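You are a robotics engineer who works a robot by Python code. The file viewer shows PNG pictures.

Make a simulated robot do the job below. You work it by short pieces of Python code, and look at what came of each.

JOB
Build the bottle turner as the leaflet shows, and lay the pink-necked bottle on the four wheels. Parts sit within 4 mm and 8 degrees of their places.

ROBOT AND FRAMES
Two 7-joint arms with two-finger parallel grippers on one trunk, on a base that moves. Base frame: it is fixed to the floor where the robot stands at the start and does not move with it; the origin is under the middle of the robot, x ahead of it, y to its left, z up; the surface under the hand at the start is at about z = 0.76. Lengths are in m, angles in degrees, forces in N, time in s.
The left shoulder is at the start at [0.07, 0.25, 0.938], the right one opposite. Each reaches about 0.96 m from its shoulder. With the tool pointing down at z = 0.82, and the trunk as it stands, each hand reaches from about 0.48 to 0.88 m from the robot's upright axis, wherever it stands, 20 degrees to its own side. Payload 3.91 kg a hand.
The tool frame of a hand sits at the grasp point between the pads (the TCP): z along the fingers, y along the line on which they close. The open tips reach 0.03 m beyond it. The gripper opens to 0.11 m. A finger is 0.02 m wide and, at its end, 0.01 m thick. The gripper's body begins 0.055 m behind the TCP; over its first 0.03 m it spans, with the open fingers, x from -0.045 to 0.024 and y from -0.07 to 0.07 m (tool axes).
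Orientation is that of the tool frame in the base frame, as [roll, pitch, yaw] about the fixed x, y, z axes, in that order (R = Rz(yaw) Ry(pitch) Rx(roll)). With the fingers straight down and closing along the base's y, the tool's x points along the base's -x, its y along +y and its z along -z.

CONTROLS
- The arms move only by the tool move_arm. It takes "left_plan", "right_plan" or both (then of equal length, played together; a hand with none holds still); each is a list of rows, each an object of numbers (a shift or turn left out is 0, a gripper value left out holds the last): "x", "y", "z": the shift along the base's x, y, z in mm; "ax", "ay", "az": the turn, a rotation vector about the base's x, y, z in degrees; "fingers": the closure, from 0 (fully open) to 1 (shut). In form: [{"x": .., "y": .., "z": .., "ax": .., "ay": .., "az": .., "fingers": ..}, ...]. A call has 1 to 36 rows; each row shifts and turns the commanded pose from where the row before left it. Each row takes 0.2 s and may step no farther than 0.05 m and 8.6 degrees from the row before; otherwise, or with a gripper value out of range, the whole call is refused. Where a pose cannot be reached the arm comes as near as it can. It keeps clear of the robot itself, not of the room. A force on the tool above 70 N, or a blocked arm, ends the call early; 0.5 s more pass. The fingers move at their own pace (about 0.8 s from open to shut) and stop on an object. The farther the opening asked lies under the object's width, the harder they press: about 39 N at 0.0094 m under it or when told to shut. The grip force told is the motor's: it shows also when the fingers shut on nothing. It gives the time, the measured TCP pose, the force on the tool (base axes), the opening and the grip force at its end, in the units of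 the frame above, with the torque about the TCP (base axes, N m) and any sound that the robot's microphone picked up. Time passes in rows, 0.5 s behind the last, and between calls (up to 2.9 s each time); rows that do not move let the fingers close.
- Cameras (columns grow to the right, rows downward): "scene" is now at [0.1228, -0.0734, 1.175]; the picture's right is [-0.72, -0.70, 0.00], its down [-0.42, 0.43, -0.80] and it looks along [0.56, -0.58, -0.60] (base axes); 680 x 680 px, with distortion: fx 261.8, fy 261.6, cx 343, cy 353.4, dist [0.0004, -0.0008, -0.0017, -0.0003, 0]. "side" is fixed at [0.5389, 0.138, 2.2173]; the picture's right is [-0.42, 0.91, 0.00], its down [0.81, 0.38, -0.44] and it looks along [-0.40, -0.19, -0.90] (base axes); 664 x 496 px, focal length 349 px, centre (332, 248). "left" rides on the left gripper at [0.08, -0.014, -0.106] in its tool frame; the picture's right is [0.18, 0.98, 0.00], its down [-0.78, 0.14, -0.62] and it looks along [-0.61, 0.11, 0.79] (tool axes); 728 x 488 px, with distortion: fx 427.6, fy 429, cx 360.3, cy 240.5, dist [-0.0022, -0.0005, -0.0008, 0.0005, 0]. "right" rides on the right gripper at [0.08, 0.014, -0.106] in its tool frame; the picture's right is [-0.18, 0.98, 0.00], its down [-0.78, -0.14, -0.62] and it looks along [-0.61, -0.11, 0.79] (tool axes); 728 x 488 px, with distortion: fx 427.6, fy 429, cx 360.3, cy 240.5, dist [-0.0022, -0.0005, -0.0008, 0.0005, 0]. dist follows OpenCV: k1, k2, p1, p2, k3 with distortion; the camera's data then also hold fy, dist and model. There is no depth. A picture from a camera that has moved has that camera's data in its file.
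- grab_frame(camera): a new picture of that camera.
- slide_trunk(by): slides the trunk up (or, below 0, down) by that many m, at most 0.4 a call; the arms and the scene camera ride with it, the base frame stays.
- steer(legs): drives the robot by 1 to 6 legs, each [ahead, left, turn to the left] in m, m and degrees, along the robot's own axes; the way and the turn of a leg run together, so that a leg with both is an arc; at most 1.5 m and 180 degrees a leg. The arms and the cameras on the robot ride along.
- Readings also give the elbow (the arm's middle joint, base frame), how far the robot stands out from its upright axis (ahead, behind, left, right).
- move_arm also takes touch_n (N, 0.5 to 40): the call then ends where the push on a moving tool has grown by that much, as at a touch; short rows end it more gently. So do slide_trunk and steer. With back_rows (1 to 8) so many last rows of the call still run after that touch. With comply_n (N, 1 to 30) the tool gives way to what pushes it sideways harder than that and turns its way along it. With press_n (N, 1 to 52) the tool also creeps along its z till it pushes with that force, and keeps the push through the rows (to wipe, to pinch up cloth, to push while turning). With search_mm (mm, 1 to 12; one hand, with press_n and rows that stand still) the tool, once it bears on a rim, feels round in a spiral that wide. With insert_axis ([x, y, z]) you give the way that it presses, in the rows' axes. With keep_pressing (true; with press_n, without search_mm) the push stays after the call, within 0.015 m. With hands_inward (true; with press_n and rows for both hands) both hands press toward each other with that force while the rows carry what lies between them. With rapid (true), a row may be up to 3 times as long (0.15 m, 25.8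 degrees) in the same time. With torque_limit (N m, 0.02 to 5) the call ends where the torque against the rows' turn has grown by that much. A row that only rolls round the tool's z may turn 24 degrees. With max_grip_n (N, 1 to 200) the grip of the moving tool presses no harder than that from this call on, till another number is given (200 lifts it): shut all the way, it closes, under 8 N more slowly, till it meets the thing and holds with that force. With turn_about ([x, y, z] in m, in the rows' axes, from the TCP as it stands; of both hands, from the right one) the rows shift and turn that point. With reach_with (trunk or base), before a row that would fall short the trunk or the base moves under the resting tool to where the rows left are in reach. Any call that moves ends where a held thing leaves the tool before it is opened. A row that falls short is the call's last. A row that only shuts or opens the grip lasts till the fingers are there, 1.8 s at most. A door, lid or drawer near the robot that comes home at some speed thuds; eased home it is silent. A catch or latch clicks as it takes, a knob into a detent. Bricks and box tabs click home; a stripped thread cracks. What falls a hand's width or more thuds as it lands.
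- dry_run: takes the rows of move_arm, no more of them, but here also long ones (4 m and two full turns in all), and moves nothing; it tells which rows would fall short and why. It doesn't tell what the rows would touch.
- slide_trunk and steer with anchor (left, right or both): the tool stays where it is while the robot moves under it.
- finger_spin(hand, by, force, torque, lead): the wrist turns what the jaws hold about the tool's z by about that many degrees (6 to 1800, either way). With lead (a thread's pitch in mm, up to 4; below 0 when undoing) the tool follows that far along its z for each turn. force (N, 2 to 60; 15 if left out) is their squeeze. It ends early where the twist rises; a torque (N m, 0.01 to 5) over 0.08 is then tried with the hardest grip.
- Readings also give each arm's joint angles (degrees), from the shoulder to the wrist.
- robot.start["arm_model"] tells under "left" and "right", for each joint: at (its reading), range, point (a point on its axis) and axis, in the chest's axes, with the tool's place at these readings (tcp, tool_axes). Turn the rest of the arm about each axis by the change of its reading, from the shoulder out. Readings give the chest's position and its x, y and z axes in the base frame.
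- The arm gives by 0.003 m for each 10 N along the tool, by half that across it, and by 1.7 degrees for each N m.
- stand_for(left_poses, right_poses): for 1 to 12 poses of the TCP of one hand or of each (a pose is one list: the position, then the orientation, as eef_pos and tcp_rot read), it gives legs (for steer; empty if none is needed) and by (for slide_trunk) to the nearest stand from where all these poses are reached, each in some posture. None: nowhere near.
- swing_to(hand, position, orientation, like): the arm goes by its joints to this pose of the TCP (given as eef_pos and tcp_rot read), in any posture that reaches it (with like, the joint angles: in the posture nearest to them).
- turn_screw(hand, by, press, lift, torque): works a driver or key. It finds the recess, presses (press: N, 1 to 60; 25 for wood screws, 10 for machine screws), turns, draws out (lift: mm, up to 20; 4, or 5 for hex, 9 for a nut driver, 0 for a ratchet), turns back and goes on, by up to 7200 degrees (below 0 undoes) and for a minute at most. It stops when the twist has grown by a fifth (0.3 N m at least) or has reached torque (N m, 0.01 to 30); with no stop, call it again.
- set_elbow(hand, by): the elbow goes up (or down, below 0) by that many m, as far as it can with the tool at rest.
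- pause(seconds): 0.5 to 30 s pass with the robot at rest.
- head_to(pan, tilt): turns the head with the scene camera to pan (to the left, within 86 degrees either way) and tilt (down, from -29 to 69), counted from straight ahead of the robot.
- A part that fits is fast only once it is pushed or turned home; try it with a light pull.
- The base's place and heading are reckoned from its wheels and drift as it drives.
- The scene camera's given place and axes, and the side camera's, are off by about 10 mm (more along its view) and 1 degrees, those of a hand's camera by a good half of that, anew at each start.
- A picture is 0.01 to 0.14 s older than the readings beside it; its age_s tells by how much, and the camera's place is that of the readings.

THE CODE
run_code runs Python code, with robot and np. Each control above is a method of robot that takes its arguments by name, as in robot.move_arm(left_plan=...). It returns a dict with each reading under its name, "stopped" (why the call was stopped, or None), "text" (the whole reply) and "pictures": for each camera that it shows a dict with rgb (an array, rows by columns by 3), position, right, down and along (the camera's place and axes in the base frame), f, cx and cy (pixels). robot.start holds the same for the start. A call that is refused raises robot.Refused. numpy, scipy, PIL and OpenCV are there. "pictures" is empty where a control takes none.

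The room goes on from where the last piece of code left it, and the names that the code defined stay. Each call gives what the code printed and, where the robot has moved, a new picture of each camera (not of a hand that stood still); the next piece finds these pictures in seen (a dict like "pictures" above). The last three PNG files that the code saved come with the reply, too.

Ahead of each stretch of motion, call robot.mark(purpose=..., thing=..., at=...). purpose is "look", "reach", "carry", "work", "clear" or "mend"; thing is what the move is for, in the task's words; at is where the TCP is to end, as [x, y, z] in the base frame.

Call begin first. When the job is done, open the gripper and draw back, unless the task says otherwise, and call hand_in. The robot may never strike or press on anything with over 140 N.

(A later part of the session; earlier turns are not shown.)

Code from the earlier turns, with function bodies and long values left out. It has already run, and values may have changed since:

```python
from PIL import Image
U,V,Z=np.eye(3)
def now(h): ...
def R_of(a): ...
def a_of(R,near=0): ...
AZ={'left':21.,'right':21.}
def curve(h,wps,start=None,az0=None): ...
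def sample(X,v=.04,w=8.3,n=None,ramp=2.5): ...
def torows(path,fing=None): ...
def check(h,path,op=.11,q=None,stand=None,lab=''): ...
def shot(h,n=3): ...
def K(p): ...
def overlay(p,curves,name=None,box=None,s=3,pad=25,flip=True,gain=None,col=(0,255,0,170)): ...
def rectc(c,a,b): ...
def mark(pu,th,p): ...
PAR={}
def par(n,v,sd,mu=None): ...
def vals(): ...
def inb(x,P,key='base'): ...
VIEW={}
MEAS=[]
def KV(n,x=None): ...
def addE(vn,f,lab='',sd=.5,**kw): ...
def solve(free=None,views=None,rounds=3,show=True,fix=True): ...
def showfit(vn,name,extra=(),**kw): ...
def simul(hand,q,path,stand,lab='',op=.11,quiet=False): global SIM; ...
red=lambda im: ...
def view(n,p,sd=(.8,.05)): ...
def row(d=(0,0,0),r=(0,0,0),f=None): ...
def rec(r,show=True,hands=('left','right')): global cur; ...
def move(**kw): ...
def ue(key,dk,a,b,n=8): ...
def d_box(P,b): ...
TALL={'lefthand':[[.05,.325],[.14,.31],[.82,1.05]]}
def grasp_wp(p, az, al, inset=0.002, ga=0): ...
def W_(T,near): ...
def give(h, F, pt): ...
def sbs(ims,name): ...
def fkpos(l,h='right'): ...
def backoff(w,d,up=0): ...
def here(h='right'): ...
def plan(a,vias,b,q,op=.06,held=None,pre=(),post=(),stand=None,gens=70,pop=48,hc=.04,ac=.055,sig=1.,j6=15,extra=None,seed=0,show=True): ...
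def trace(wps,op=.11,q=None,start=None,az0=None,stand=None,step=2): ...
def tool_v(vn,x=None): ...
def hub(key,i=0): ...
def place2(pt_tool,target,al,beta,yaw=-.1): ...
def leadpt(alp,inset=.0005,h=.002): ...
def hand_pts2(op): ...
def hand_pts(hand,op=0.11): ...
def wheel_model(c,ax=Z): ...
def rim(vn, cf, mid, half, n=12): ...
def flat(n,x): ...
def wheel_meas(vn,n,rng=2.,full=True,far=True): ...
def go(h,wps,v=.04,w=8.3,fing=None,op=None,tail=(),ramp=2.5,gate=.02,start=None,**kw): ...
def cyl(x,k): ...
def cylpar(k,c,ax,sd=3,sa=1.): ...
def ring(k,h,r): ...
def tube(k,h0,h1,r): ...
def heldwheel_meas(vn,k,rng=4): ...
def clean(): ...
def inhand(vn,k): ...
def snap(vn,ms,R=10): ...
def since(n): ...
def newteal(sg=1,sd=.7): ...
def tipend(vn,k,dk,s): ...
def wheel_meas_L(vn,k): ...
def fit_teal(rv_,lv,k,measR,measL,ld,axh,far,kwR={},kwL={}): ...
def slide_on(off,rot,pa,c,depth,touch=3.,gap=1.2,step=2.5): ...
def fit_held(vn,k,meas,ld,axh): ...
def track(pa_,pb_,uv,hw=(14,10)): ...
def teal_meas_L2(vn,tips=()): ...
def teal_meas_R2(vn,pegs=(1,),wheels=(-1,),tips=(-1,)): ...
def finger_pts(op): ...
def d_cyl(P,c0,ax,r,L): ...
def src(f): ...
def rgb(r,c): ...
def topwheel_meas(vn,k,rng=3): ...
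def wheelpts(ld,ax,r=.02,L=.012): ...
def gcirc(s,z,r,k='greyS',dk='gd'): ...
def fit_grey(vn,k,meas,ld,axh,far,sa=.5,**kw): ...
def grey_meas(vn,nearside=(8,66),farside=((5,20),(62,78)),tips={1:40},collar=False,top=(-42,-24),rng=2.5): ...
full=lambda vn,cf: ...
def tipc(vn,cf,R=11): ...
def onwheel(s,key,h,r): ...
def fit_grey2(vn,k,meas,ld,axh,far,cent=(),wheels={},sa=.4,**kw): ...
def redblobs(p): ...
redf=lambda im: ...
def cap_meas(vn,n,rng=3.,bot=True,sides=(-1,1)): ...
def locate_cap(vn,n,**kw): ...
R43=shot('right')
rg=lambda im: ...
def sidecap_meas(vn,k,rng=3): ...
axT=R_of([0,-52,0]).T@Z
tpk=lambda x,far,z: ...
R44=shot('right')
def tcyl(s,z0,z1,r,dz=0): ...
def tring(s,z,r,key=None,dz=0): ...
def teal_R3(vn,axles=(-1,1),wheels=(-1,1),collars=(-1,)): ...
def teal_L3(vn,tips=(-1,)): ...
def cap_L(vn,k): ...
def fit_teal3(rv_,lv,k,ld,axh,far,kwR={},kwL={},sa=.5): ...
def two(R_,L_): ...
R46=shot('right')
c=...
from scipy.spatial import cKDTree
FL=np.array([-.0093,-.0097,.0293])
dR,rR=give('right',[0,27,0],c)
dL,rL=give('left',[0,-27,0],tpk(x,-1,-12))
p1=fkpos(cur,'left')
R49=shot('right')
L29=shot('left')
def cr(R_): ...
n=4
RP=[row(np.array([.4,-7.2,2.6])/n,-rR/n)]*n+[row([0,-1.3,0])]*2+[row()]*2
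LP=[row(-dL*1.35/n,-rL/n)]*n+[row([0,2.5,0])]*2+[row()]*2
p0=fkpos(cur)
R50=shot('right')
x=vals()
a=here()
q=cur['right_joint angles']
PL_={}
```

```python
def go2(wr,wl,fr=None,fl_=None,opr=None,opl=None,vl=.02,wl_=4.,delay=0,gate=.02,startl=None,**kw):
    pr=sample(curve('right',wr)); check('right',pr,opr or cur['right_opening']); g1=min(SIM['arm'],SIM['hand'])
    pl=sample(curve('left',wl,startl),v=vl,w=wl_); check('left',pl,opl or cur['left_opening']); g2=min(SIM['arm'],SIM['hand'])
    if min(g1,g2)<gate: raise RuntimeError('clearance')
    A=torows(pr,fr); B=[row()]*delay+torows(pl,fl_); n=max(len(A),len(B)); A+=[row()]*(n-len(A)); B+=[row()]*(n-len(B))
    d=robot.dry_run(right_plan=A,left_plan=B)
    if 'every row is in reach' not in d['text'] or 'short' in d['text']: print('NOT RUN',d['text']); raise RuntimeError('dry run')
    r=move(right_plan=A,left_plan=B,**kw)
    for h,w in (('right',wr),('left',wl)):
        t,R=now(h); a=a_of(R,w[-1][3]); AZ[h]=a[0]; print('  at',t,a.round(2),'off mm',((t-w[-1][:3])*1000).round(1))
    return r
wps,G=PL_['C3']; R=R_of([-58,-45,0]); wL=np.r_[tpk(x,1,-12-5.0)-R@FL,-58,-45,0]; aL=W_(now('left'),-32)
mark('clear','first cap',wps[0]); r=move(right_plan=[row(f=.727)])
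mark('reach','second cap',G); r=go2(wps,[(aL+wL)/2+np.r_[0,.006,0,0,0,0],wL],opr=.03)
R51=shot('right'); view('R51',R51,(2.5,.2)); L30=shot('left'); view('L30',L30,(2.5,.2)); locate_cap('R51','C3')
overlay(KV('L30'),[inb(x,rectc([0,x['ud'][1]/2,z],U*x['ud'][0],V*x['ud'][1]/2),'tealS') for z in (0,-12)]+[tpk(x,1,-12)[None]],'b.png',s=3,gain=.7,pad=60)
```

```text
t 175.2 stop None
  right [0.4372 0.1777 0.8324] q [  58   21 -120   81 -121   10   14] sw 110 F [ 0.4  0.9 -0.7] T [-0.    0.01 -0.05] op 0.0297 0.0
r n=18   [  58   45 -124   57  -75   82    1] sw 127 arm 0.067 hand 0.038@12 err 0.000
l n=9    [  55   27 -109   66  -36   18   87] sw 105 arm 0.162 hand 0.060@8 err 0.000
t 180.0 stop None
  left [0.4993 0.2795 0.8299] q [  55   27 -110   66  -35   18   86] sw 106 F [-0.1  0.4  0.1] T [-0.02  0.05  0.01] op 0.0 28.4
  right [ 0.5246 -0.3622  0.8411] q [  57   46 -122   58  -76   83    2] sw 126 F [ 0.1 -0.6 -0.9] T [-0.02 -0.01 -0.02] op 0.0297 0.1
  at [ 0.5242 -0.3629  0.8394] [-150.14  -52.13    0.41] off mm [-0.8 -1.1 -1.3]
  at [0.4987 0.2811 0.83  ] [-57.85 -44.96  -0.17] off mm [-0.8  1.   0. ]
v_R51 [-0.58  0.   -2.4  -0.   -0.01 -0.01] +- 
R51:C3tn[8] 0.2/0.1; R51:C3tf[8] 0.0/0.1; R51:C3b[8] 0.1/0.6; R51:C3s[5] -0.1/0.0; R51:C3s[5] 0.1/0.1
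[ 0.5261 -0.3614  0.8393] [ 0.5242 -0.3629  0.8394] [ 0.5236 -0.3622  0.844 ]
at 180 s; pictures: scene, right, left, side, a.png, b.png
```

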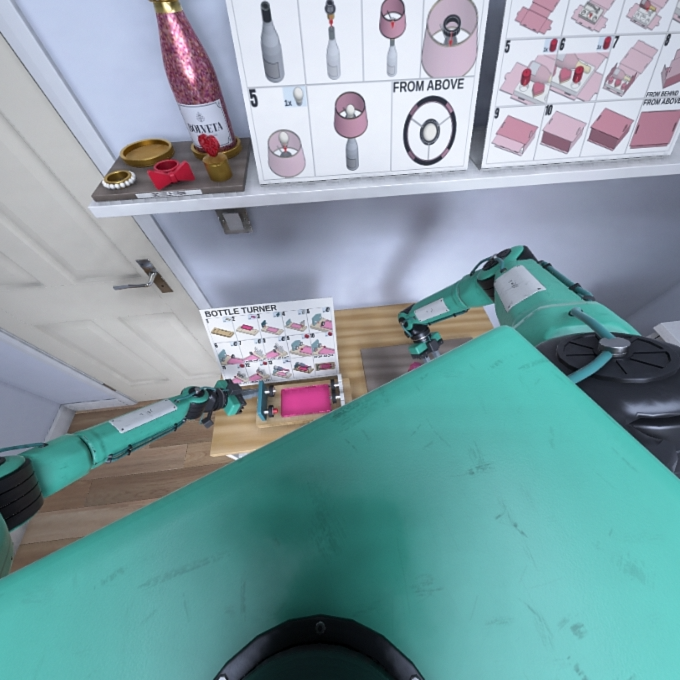

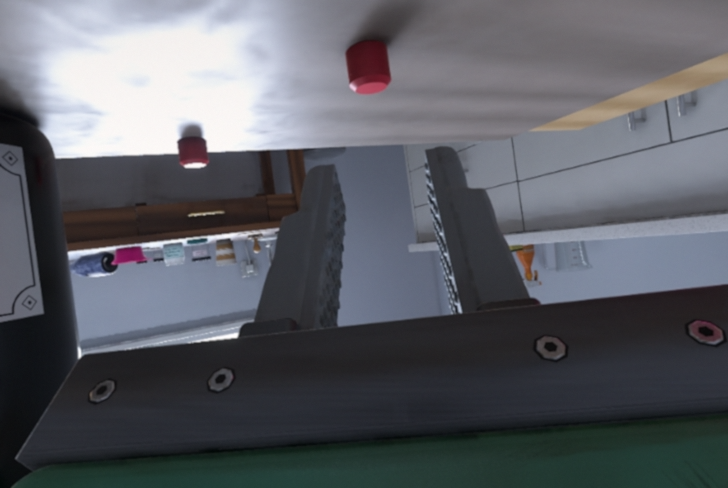

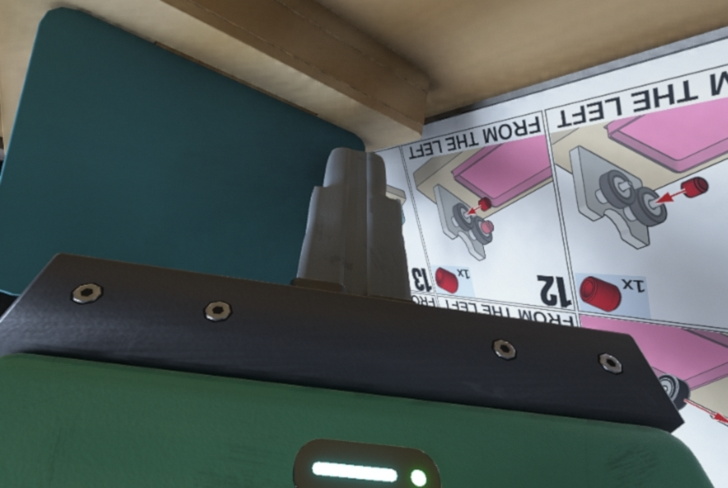

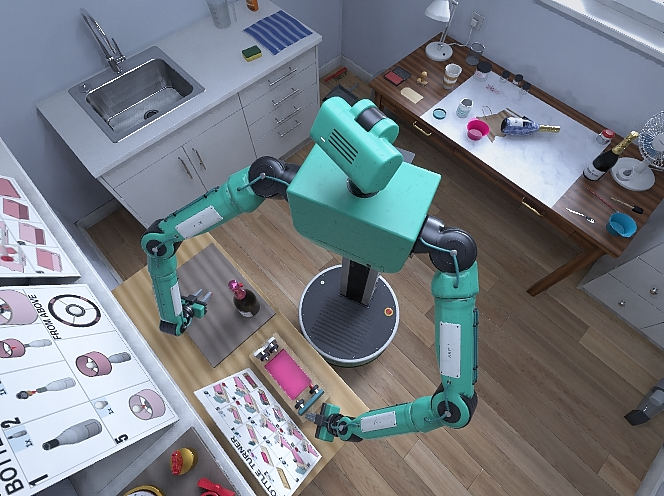

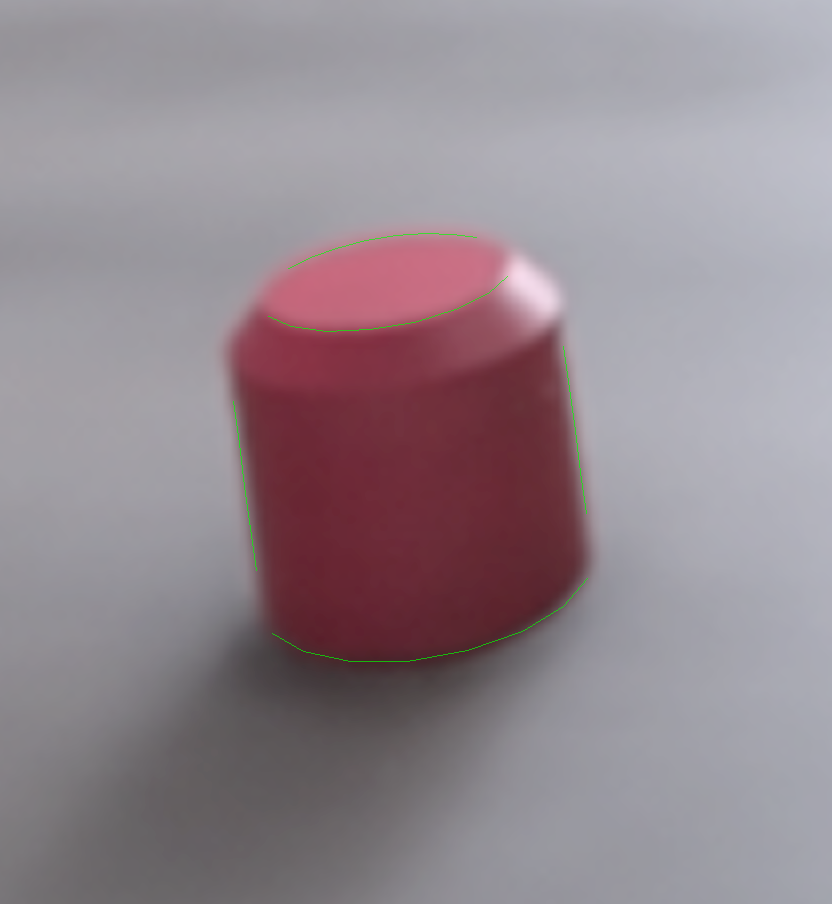

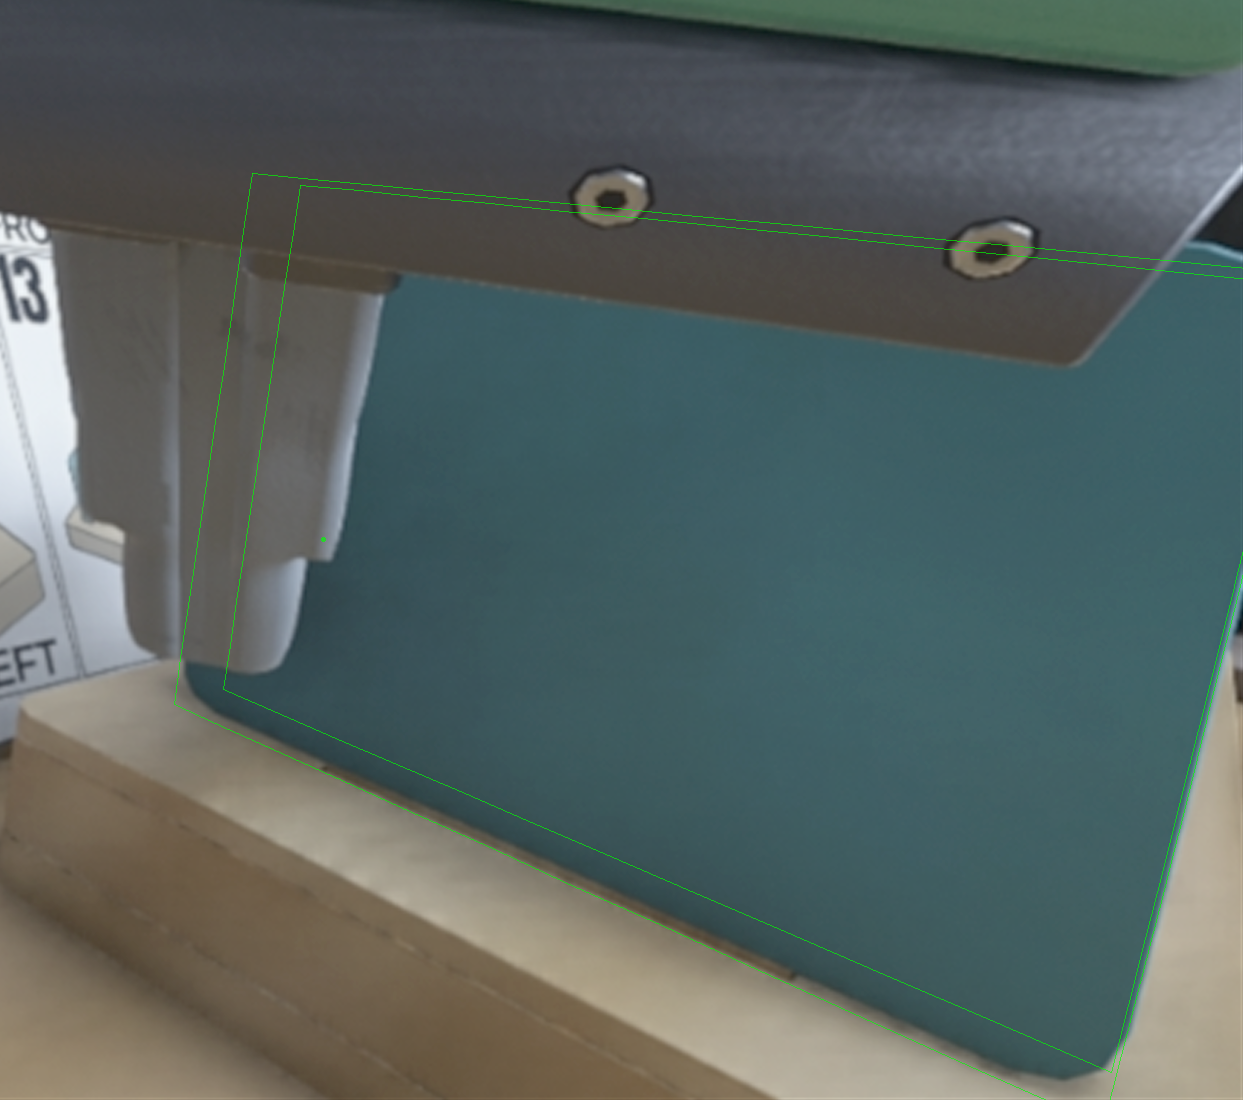

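```python
L30=shot('left',8); view('L30',L30,(2.5,.2))
overlay(KV('L30'),[],'a.png',box=(20,0,220,110),s=7,gain=.6)
overlay(KV('L30'),[],'b.png',box=(230,60,440,170),s=7,gain=.6)
sbs([overlay(KV('L28'),[],box=(260,80,360,170),s=7,gain=.6),overlay(K(L29),[],box=(270,80,370,170),s=7,gain=.6)],'c.png')
print({k:PAR[k][0].round(2) for k in PAR if not k.startswith('v_')})
```

```text
{'c_left': array([ 3.09,  3.8 , -2.81, -0.45, -0.  , -0.86]), 'c_right': array([-6.37,  1.15,  5.86, -0.14, -0.4 , -0.5 ]), 'g': array([ 24.61, -64.13,  44.27,  24.28,   9.64,  29.61]), 'base': array([468.28, 105.24, 784.72,  -0.17]), 'bdim': array([133.55,  30.16,   6.2 ,  -7.02,  50.48,  85.42]), 'mat': array([ 665.94, -580.4 ,  767.04,    0.14]), 'tray': array([468.66,  99.87, 795.49,  -0.04,   0.  ,  -0.18]), 'tdim': array([50.05, 85.12, 14.22]), 'bout': array([ 69.96, 162.37, 165.  ]), 'teal0': array([ 371.67, -456.81,  782.09,  -88.5 ]), 'ud': array([57.48, 78.95, 36.12, 31.1 ,  8.02, 13.39,  4.02, 35.56]), 'tab': array([29.91, 17.74]), 'teal1': array([470.03, 230.84, 809.12,   0.06,  -0.26,  -0.02,   1.  ]), 'teal2': array([468.63, 232.74, 801.82,   0.06,  -0.06,  -0.12,   1.  ]), 'rc': array([6.46]), 'teal_L5': array([468.69, 233.03, 801.29,  -0.29,  -0.  ,  -0.18,   1.  ]), 'teal_L6': array([468.71, 232.71, 785.55,   0.27,   0.  ,  -0.17,   1.  ]), 'teal_L7': array([468.71, 232.88, 785.58,  -0.23,   0.  ,  -0.18,   1.  ]), 'teal_L8': array([468.71, 232.94, 785.54,   0.19,   0.  ,  -0.19,   1.  ]), 'teal_L9': array([468.71, 232.78, 787.82,   0.27,   0.  ,  -0.18,   1.  ]), 'teal_R7': array([467.39, 234.86, 801.8 ,  -0.12,  -0.42,   0.02,   1.  ]), 'teal_R8': array([468.09, 232.5 , 783.9 ,  -0.4 ,  -0.15,  -0.01,   1.  ]), 'teal_R9': array([467.3 , 233.73, 784.06,   0.2 ,  -0.19,  -0.12,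   1.  ]), 'teal_R10': array([468.44, 233.94, 786.19,   0.46,  -0.4 ,  -0.28,   1.  ]), 'grey0': array([ 571.92, -349.59,  781.96,    0.01]), 'gd': array([48.03, 84.67, 21.98, 56.8 ,  8.  , 13.4 ,  4.06, 35.65]), 'grey1': array([468.07, -21.87, 808.02,   0.26,   0.24,  -0.67,  -1.  ]), 'base2': array([467.97, 104.43, 784.72,  -0.09]), 'wd': array([12.89,  4.3 , 19.99, 11.61, -0.02]), 'W1': array([ 623.45, -151.18]), 'W2': array([ 553.65, -155.17]), 'W3': array([ 540.57, -222.82]), 'W4': array([ 468.67, -324.69]), 'zm': array([770.]), 'hw': array([504.42, 192.32, 819.76,  -0.25,  -0.  ,  -0.46]), 'tealS': array([469.53, 235.05, 784.72,   0.01,   0.01,  -0.31,   1.  ]), 'w3': array([489.3 ,  -8.6 , 841.81,   0.46,   0.  ,   0.13]), 'greyS': array([467.5 , -24.2 , 784.72,   0.  ,   0.  ,   0.3 ,  -1.  ]), 'w4': array([445.55,   0.32, 841.72,   0.45,   0.  ,   0.02]), 'wz-1': array([-0.97]), 'wz1': array([-0.69]), 'C1': array([ 482.05, -156.34]), 'C2': array([ 374.47, -319.09]), 'C3': array([ 496.21, -378.47]), 'C4': array([ 637.42, -405.94]), 'cd': array([ 7.9, 14.3,  1.9]), 'c1': array([432.57, 204.07, 815.78,  -0.36,  -0.  ,   0.18]), 'tw-1': array([1.52]), 'tw1': array([1.74])}
at 180 s; pictures: a.png, b.png, c.png
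```

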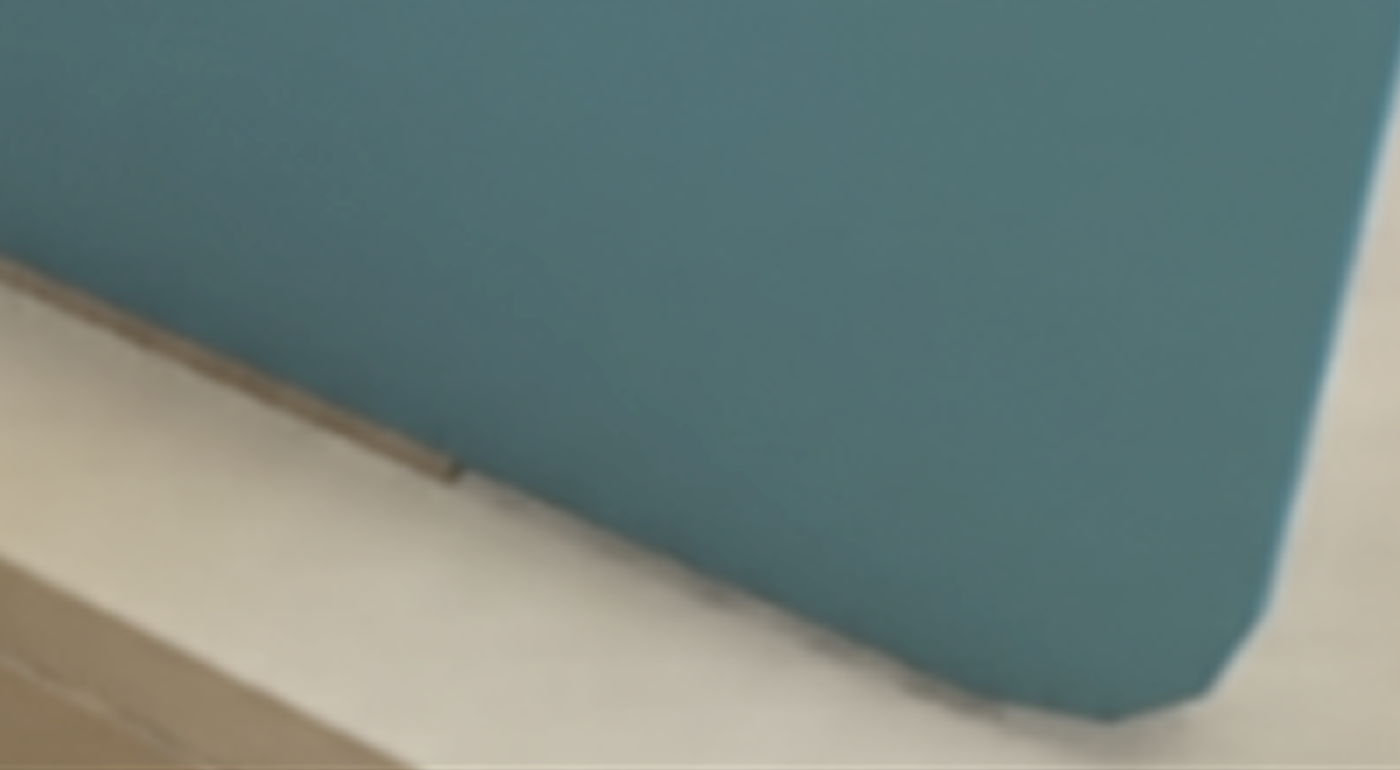

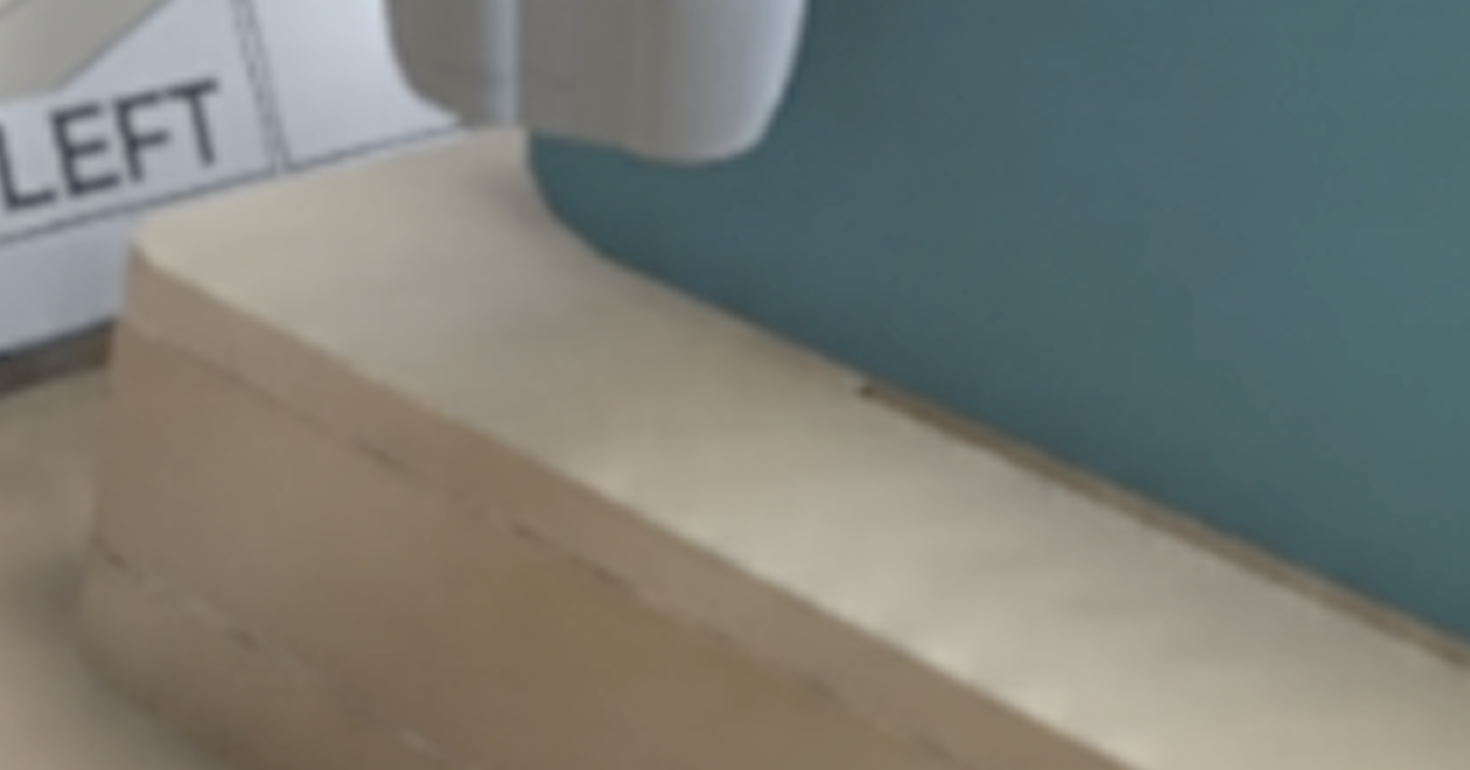

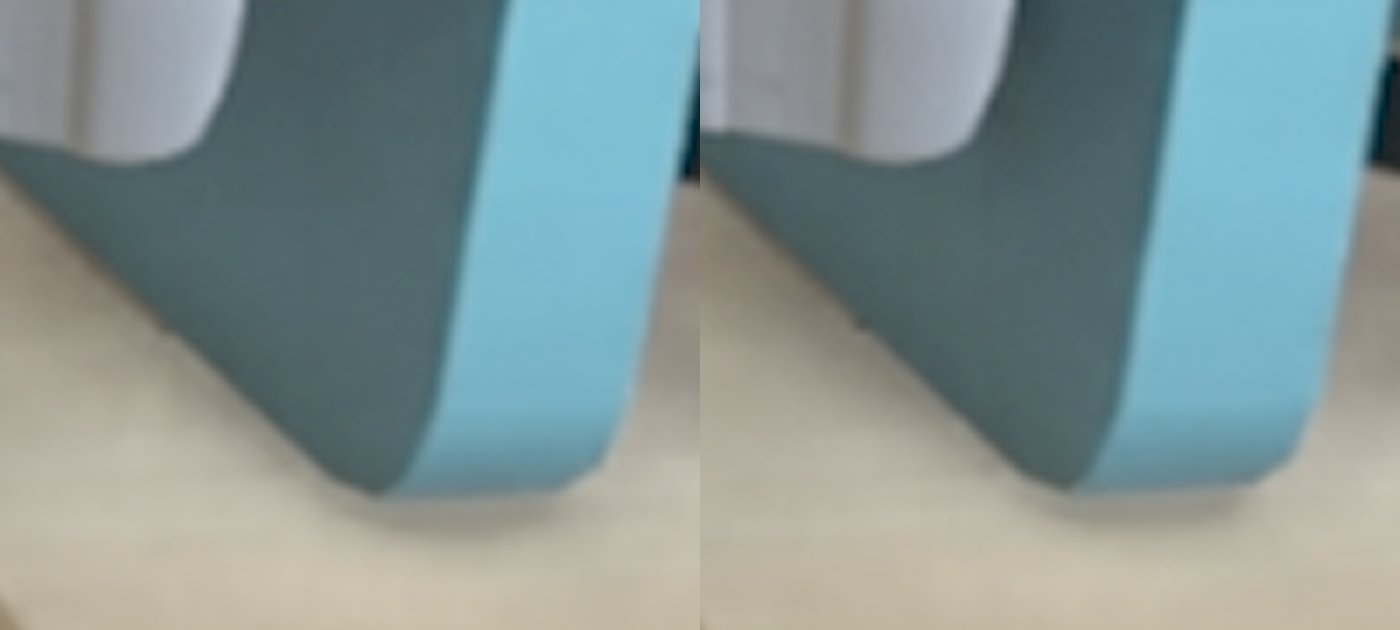

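```python
sbs([Image.fromarray(VIEW[v]['rgb']).rotate(180).crop((280,170,440,330)).resize((640,640),Image.LANCZOS) for v in ('L5','L9')],'b.png')
def teal_back(vn,k='tealS'):
    n=len(MEAS)
    addE(vn,ue(k,'ud',lambda d:[-d[0],8,-12],lambda d:[-d[0],40,-12],12),'near',rng=3,feat=red)
    addE(vn,ue(k,'ud',lambda d:[-49,0,-12],lambda d:[-33,0,-12],6),'b1',rng=3,feat=red); addE(vn,ue(k,'ud',lambda d:[33,0,-12],lambda d:[49,0,-12],6),'b2',rng=3,feat=red)
    addE(vn,ue(k,'ud',lambda d:[d[0],6,-12],lambda d:[d[0],8,-12],3),'far',rng=3,feat=red)
    addE(vn,ue(k,'ud',lambda d:[-49,d[1],-12],lambda d:[-46,d[1],-12],4),'top',rng=3)
    return since(n)
clean(); par('tealS',[469.5,234.5,785,1,0,-.3,1],[.7,.7,.2,2,.05,.5,.001]); view('L30',L30,(2.,.15)); PAR['v_L30'][0][:3]-=snap('L30',teal_back('L30'),10)
solve(free=['tealS','v_L30'],views=['L30'],rounds=5,fix=False); showfit('L30','a.png',s=4,gain=.6)
```

```text
tealS [469.47 234.6  785.01   0.93   0.    -0.37   1.  ] +- [0.66 0.66 0.2  1.81 0.05 0.28 0.  ]
v_L30 [-0.18 -1.02  0.93  0.01  0.01  0.01] +- 
L30:near[12] -0.0/0.1; L30:b1[6] -0.0/0.1; L30:b2[6] 0.0/0.1; L30:far[0] 0.0/0.0; L30:top[3] -0.1/0.9
at 180 s; pictures: b.png, a.png
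```

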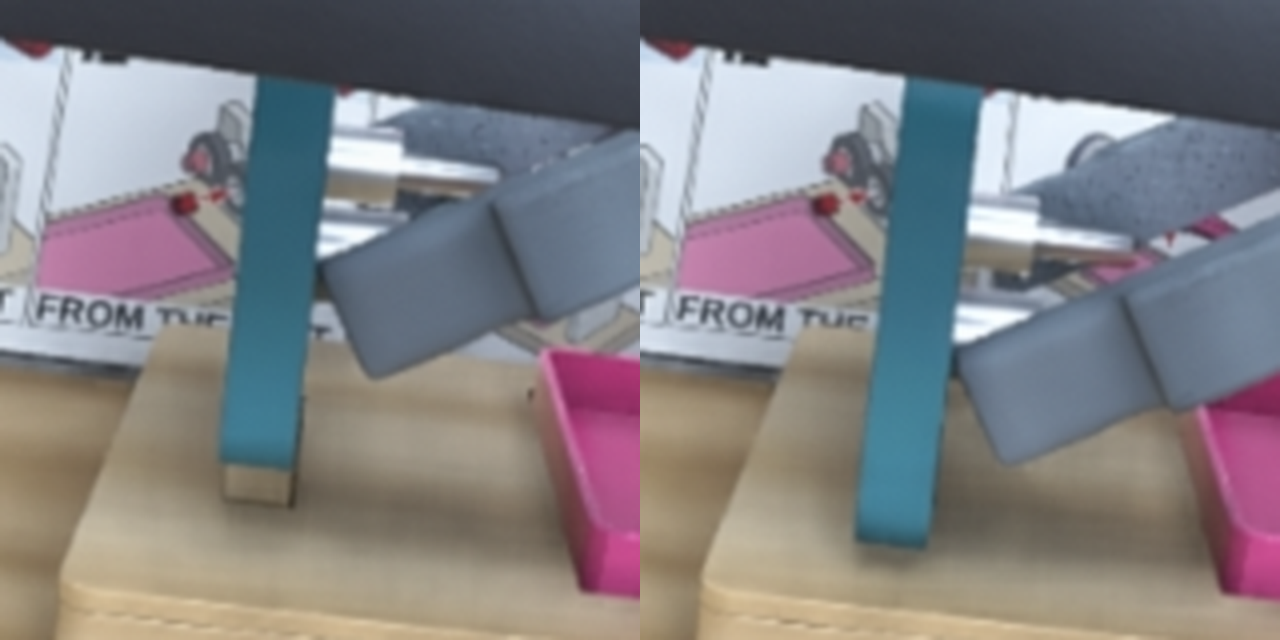

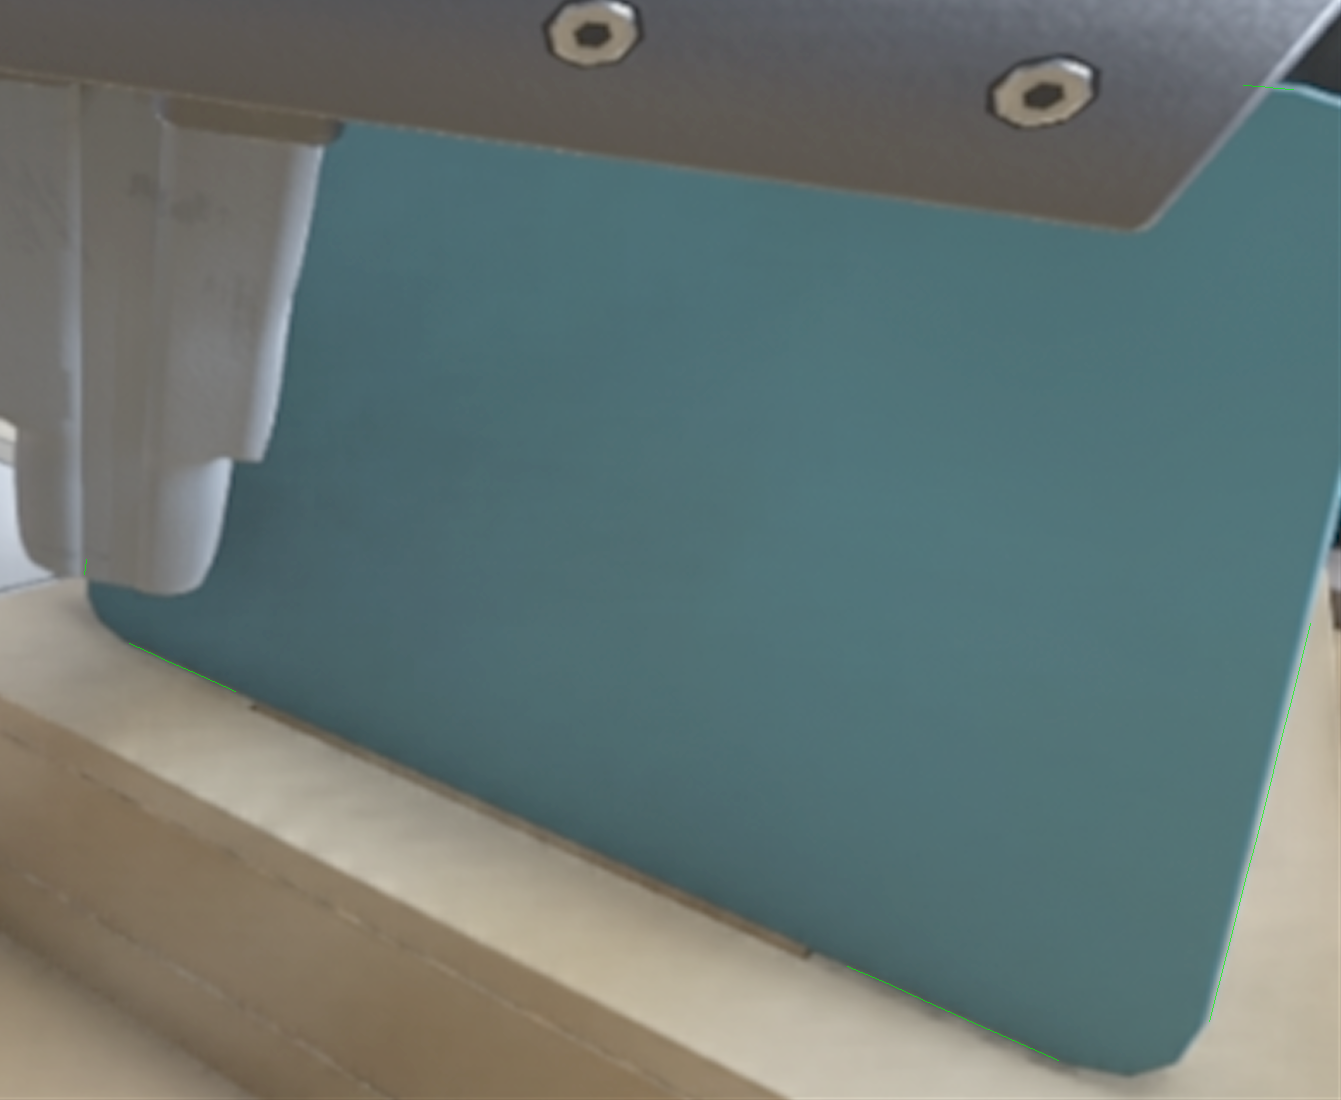

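```python
clean(); par('tealS',[469.5,234.6,784.72,0,0,-.35,1],[.7,.7,.1,.7,.05,.4,.001])
x=vals(); G=grasp_wp(flat('C3',x)+Z*.0024,-150,-52,inset=.0)
r=go('right',[G],v=.018,start=tool_v('R51'),tail=[dict(fingers=1.0)],max_grip_n=35)
R52=shot('right',5); view('R52',R52,(2.5,.2))
def cr2(R_): return overlay(K(R_),[],box=(335,125,425,205),s=8,gain=.7)
sbs([cr2(R43),cr2(R52)],'b.png')
ld2,ax2=fit_held('R52','c2',sidecap_meas,leadpt(-52,0,.0024),axT)
ld2=np.array([.0117,-.0003,.0312]); HELD=wheelpts(ld2,axT,.008,.014); a=here(); q=cur['right_joint angles']
Hv=place2(ld2,tpk(x,1,35.6+5)+Z*.001,38,6); print(Hv)
wps,qe=plan(a,[[.54,-.24,.87,-140,-37,0],[.50,-.02,.93,-110,5,0],[.50,.08,.89,-97,28,-5]],Hv,q,op=.016,held=HELD,pre=[a+np.r_[.004,0.002,.02,0,0,0]],j6=10,gens=100)
p=trace(wps,op=.016)
```

```text
r n=5    [  51   42 -121   49  -75   80   -1] sw 128 arm 0.104 hand 0.074@4 err 0.000
t 182.2 stop None
  right [ 0.5106 -0.3707  0.8001] q [  52   42 -121   50  -75   81   -2] sw 128 F [-0.2  0.7  0.6] T [ 0.    0.05 -0.02] op 0.0151 33.0
  at [ 0.5111 -0.3715  0.7988] [-150.21  -52.2    -0.31] off mm [-0.3 -1.8  0.6]
c2 [ 490.41 -382.5   769.18    0.09   -0.16   -0.  ] +- [0.86 0.45 0.17 0.37 0.38 0.4 ]
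R52:tf[8] 0.2/0.4; R52:tn[0] 0.0/0.0; R52:b[10] 0.0/0.6; R52:s[5] 0.7/0.8; R52:s[5] -0.4/0.6
in hand (array([ 0.0091, -0.0006,  0.0367]), array([-0.79  , -0.0001, -0.6131]))
[  0.5074   0.1653   0.8341 -90.1     38.      -6.    ]
len 24.6 bend 0.2 bottle 0.040 leaf 0.029 {} arm [0.07  0.055 0.069] err 0.000 dq 5 j3min -122
   end [  56.   24. -112.   75.  -93.   14.  -21.] sw 105
   end [  53.   25. -106.   75.  -97.   17.  -22.] sw 99
   end [  59.   22. -118.   75.  -90.   10.  -20.] sw 110
cost 24.9
[[   0.515   -0.37     0.819 -150.212  -52.195   -0.314]
 [   0.526   -0.214    0.876 -138.251  -33.876   -1.699]
 [   0.538   -0.031    0.925 -113.731    3.16    -3.89 ]
 [   0.521    0.113    0.863  -93.047   33.07    -7.018]
 [   0.507    0.165    0.834  -90.1     38.      -6.   ]]
r n=19   [  56   24 -113   75  -93   13  -21] sw 105 arm 0.072 hand 0.029@18 err 0.000
0 [ 0.51 -0.37  0.81] [  53   44 -121   53  -75   81    0  127] 0.113
2 [ 0.52 -0.32  0.85] [  60   47 -122   67  -80   80    8  122] 0.109
4 [ 0.52 -0.24  0.87] [  65   46 -121   78  -86   75   15  118] 0.094
6 [ 0.53 -0.17  0.89] [  69   45 -120   88  -93   69   20  114] 0.083
8 [ 0.53 -0.11  0.91] [  71   44 -119   95 -102   62   23  111] 0.077
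10 [ 0.54 -0.05  0.92] [  71   43 -117   99 -110   53   22  109] 0.074
12 [0.54 0.01 0.92] [  68   41 -115   98 -114   42   16  107] 0.075
14 [0.53 0.07 0.88] [  63   36 -114   90 -111   26    3  107] 0.084
16 [0.51 0.14 0.85] [  59   27 -114   79  -97   15  -15  107] 0.077
18 [0.51 0.17 0.83] [  56   24 -113   75  -93   13  -21  105] 0.072
at 182 s; pictures: scene, right, side, b.png, c.png
```

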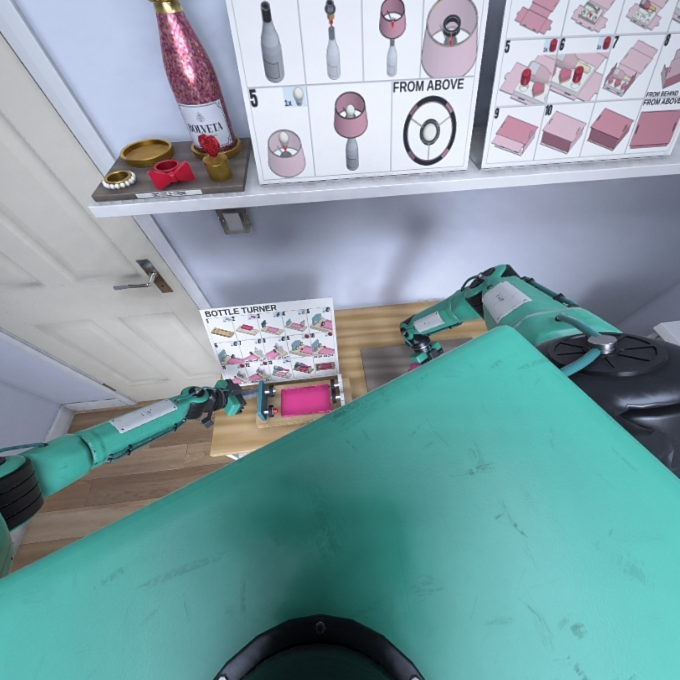

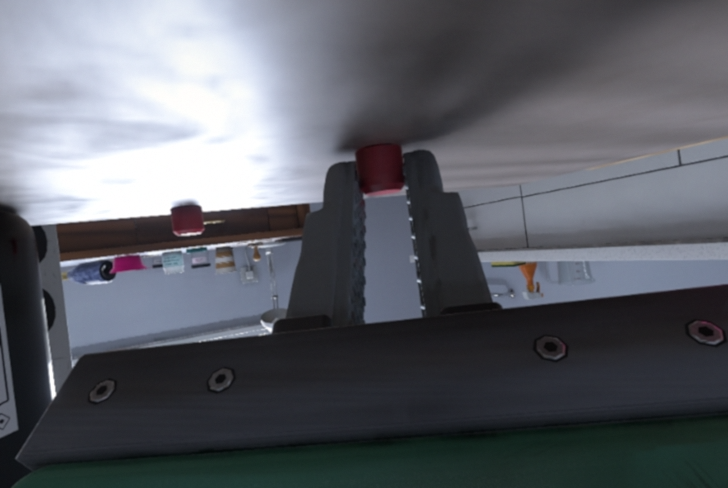

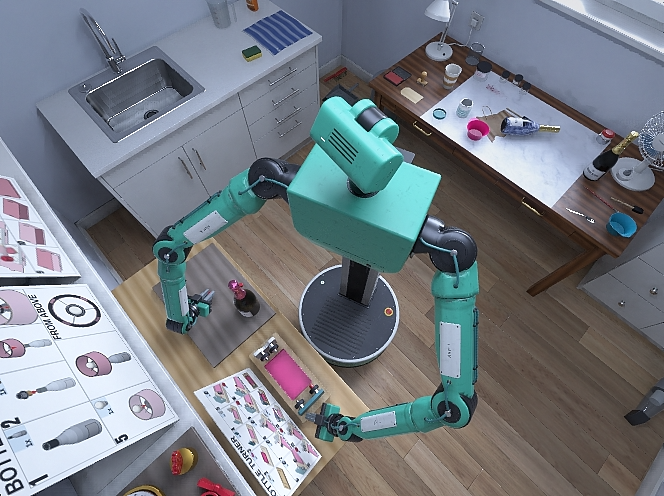

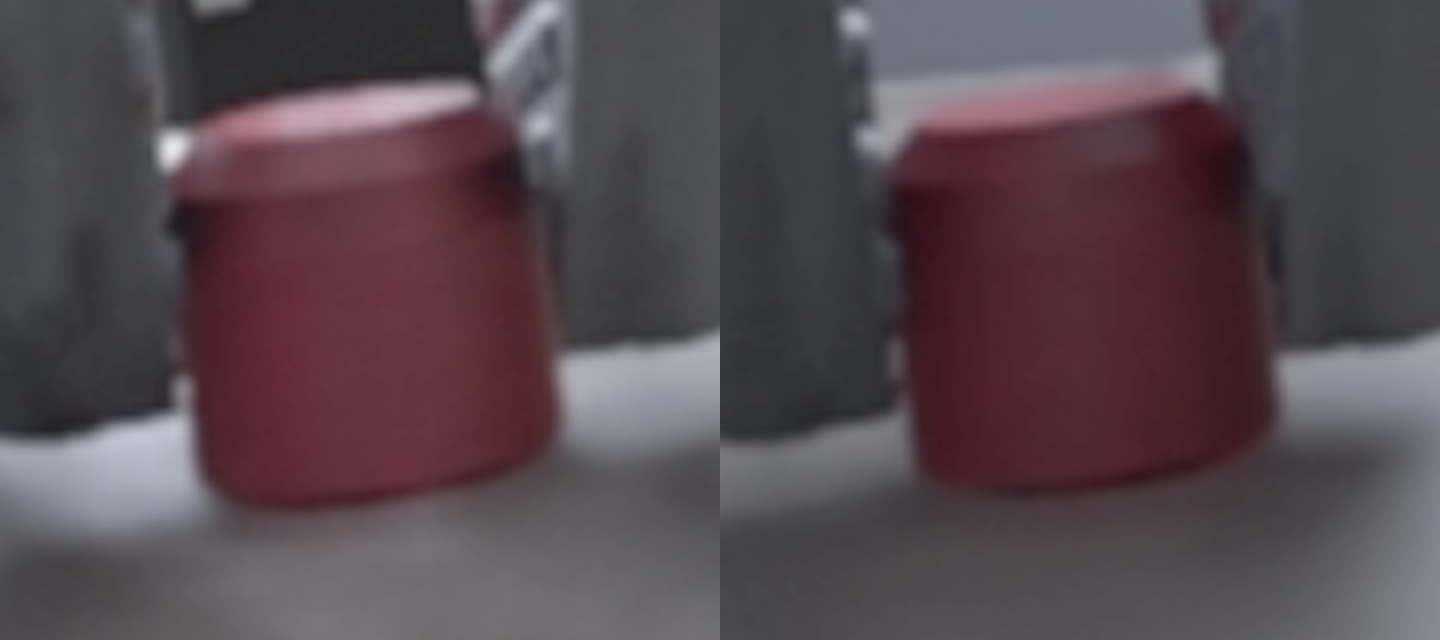

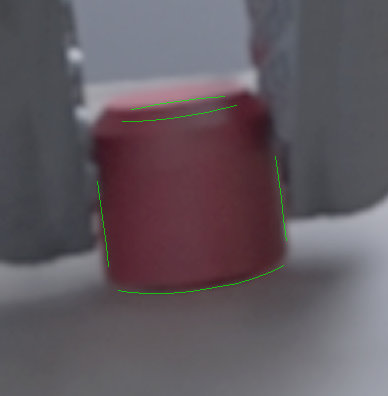

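```python
PLw=hand_pts('left',0.)@now('left')[1].T+now('left')[0]; print('hands %.3f'%min(cKDTree(PLw).query(hand_pts('right',.016)@R.T+t+V*.015)[0].min() for t,R in p))
mark('carry','second cap onto the far teal axle',place2(ld2,tpk(x,1,26.2),38,6)); r=go('right',wps)
R53=shot('right',8); view('R53',R53,(2.5,.2)); L31=shot('left'); view('L31',L31,(2.,.15))
sbs([cr2(R44),cr2(R53)],'b.png'); Image.fromarray(R53['rgb']).rotate(180).crop((220,230,680,488)).resize((1380,774),Image.LANCZOS).save('a.png')
```

```text
hands 0.043
r n=19   [  56   24 -113   75  -93   13  -21] sw 105 arm 0.072 hand 0.029@18 err 0.000
t 187.0 stop None
  right [0.5061 0.1674 0.836 ] q [  56   24 -111   75  -95   14  -20] sw 104 F [-0.4  0.1 -0.7] T [0.01 0.01 0.  ] op 0.0151 33.5
  at [0.5054 0.1671 0.8337] [-90.34  38.24  -6.  ] off mm [-2.   1.7 -0.3]
at 187 s; pictures: scene, right, side, b.png, a.png
```

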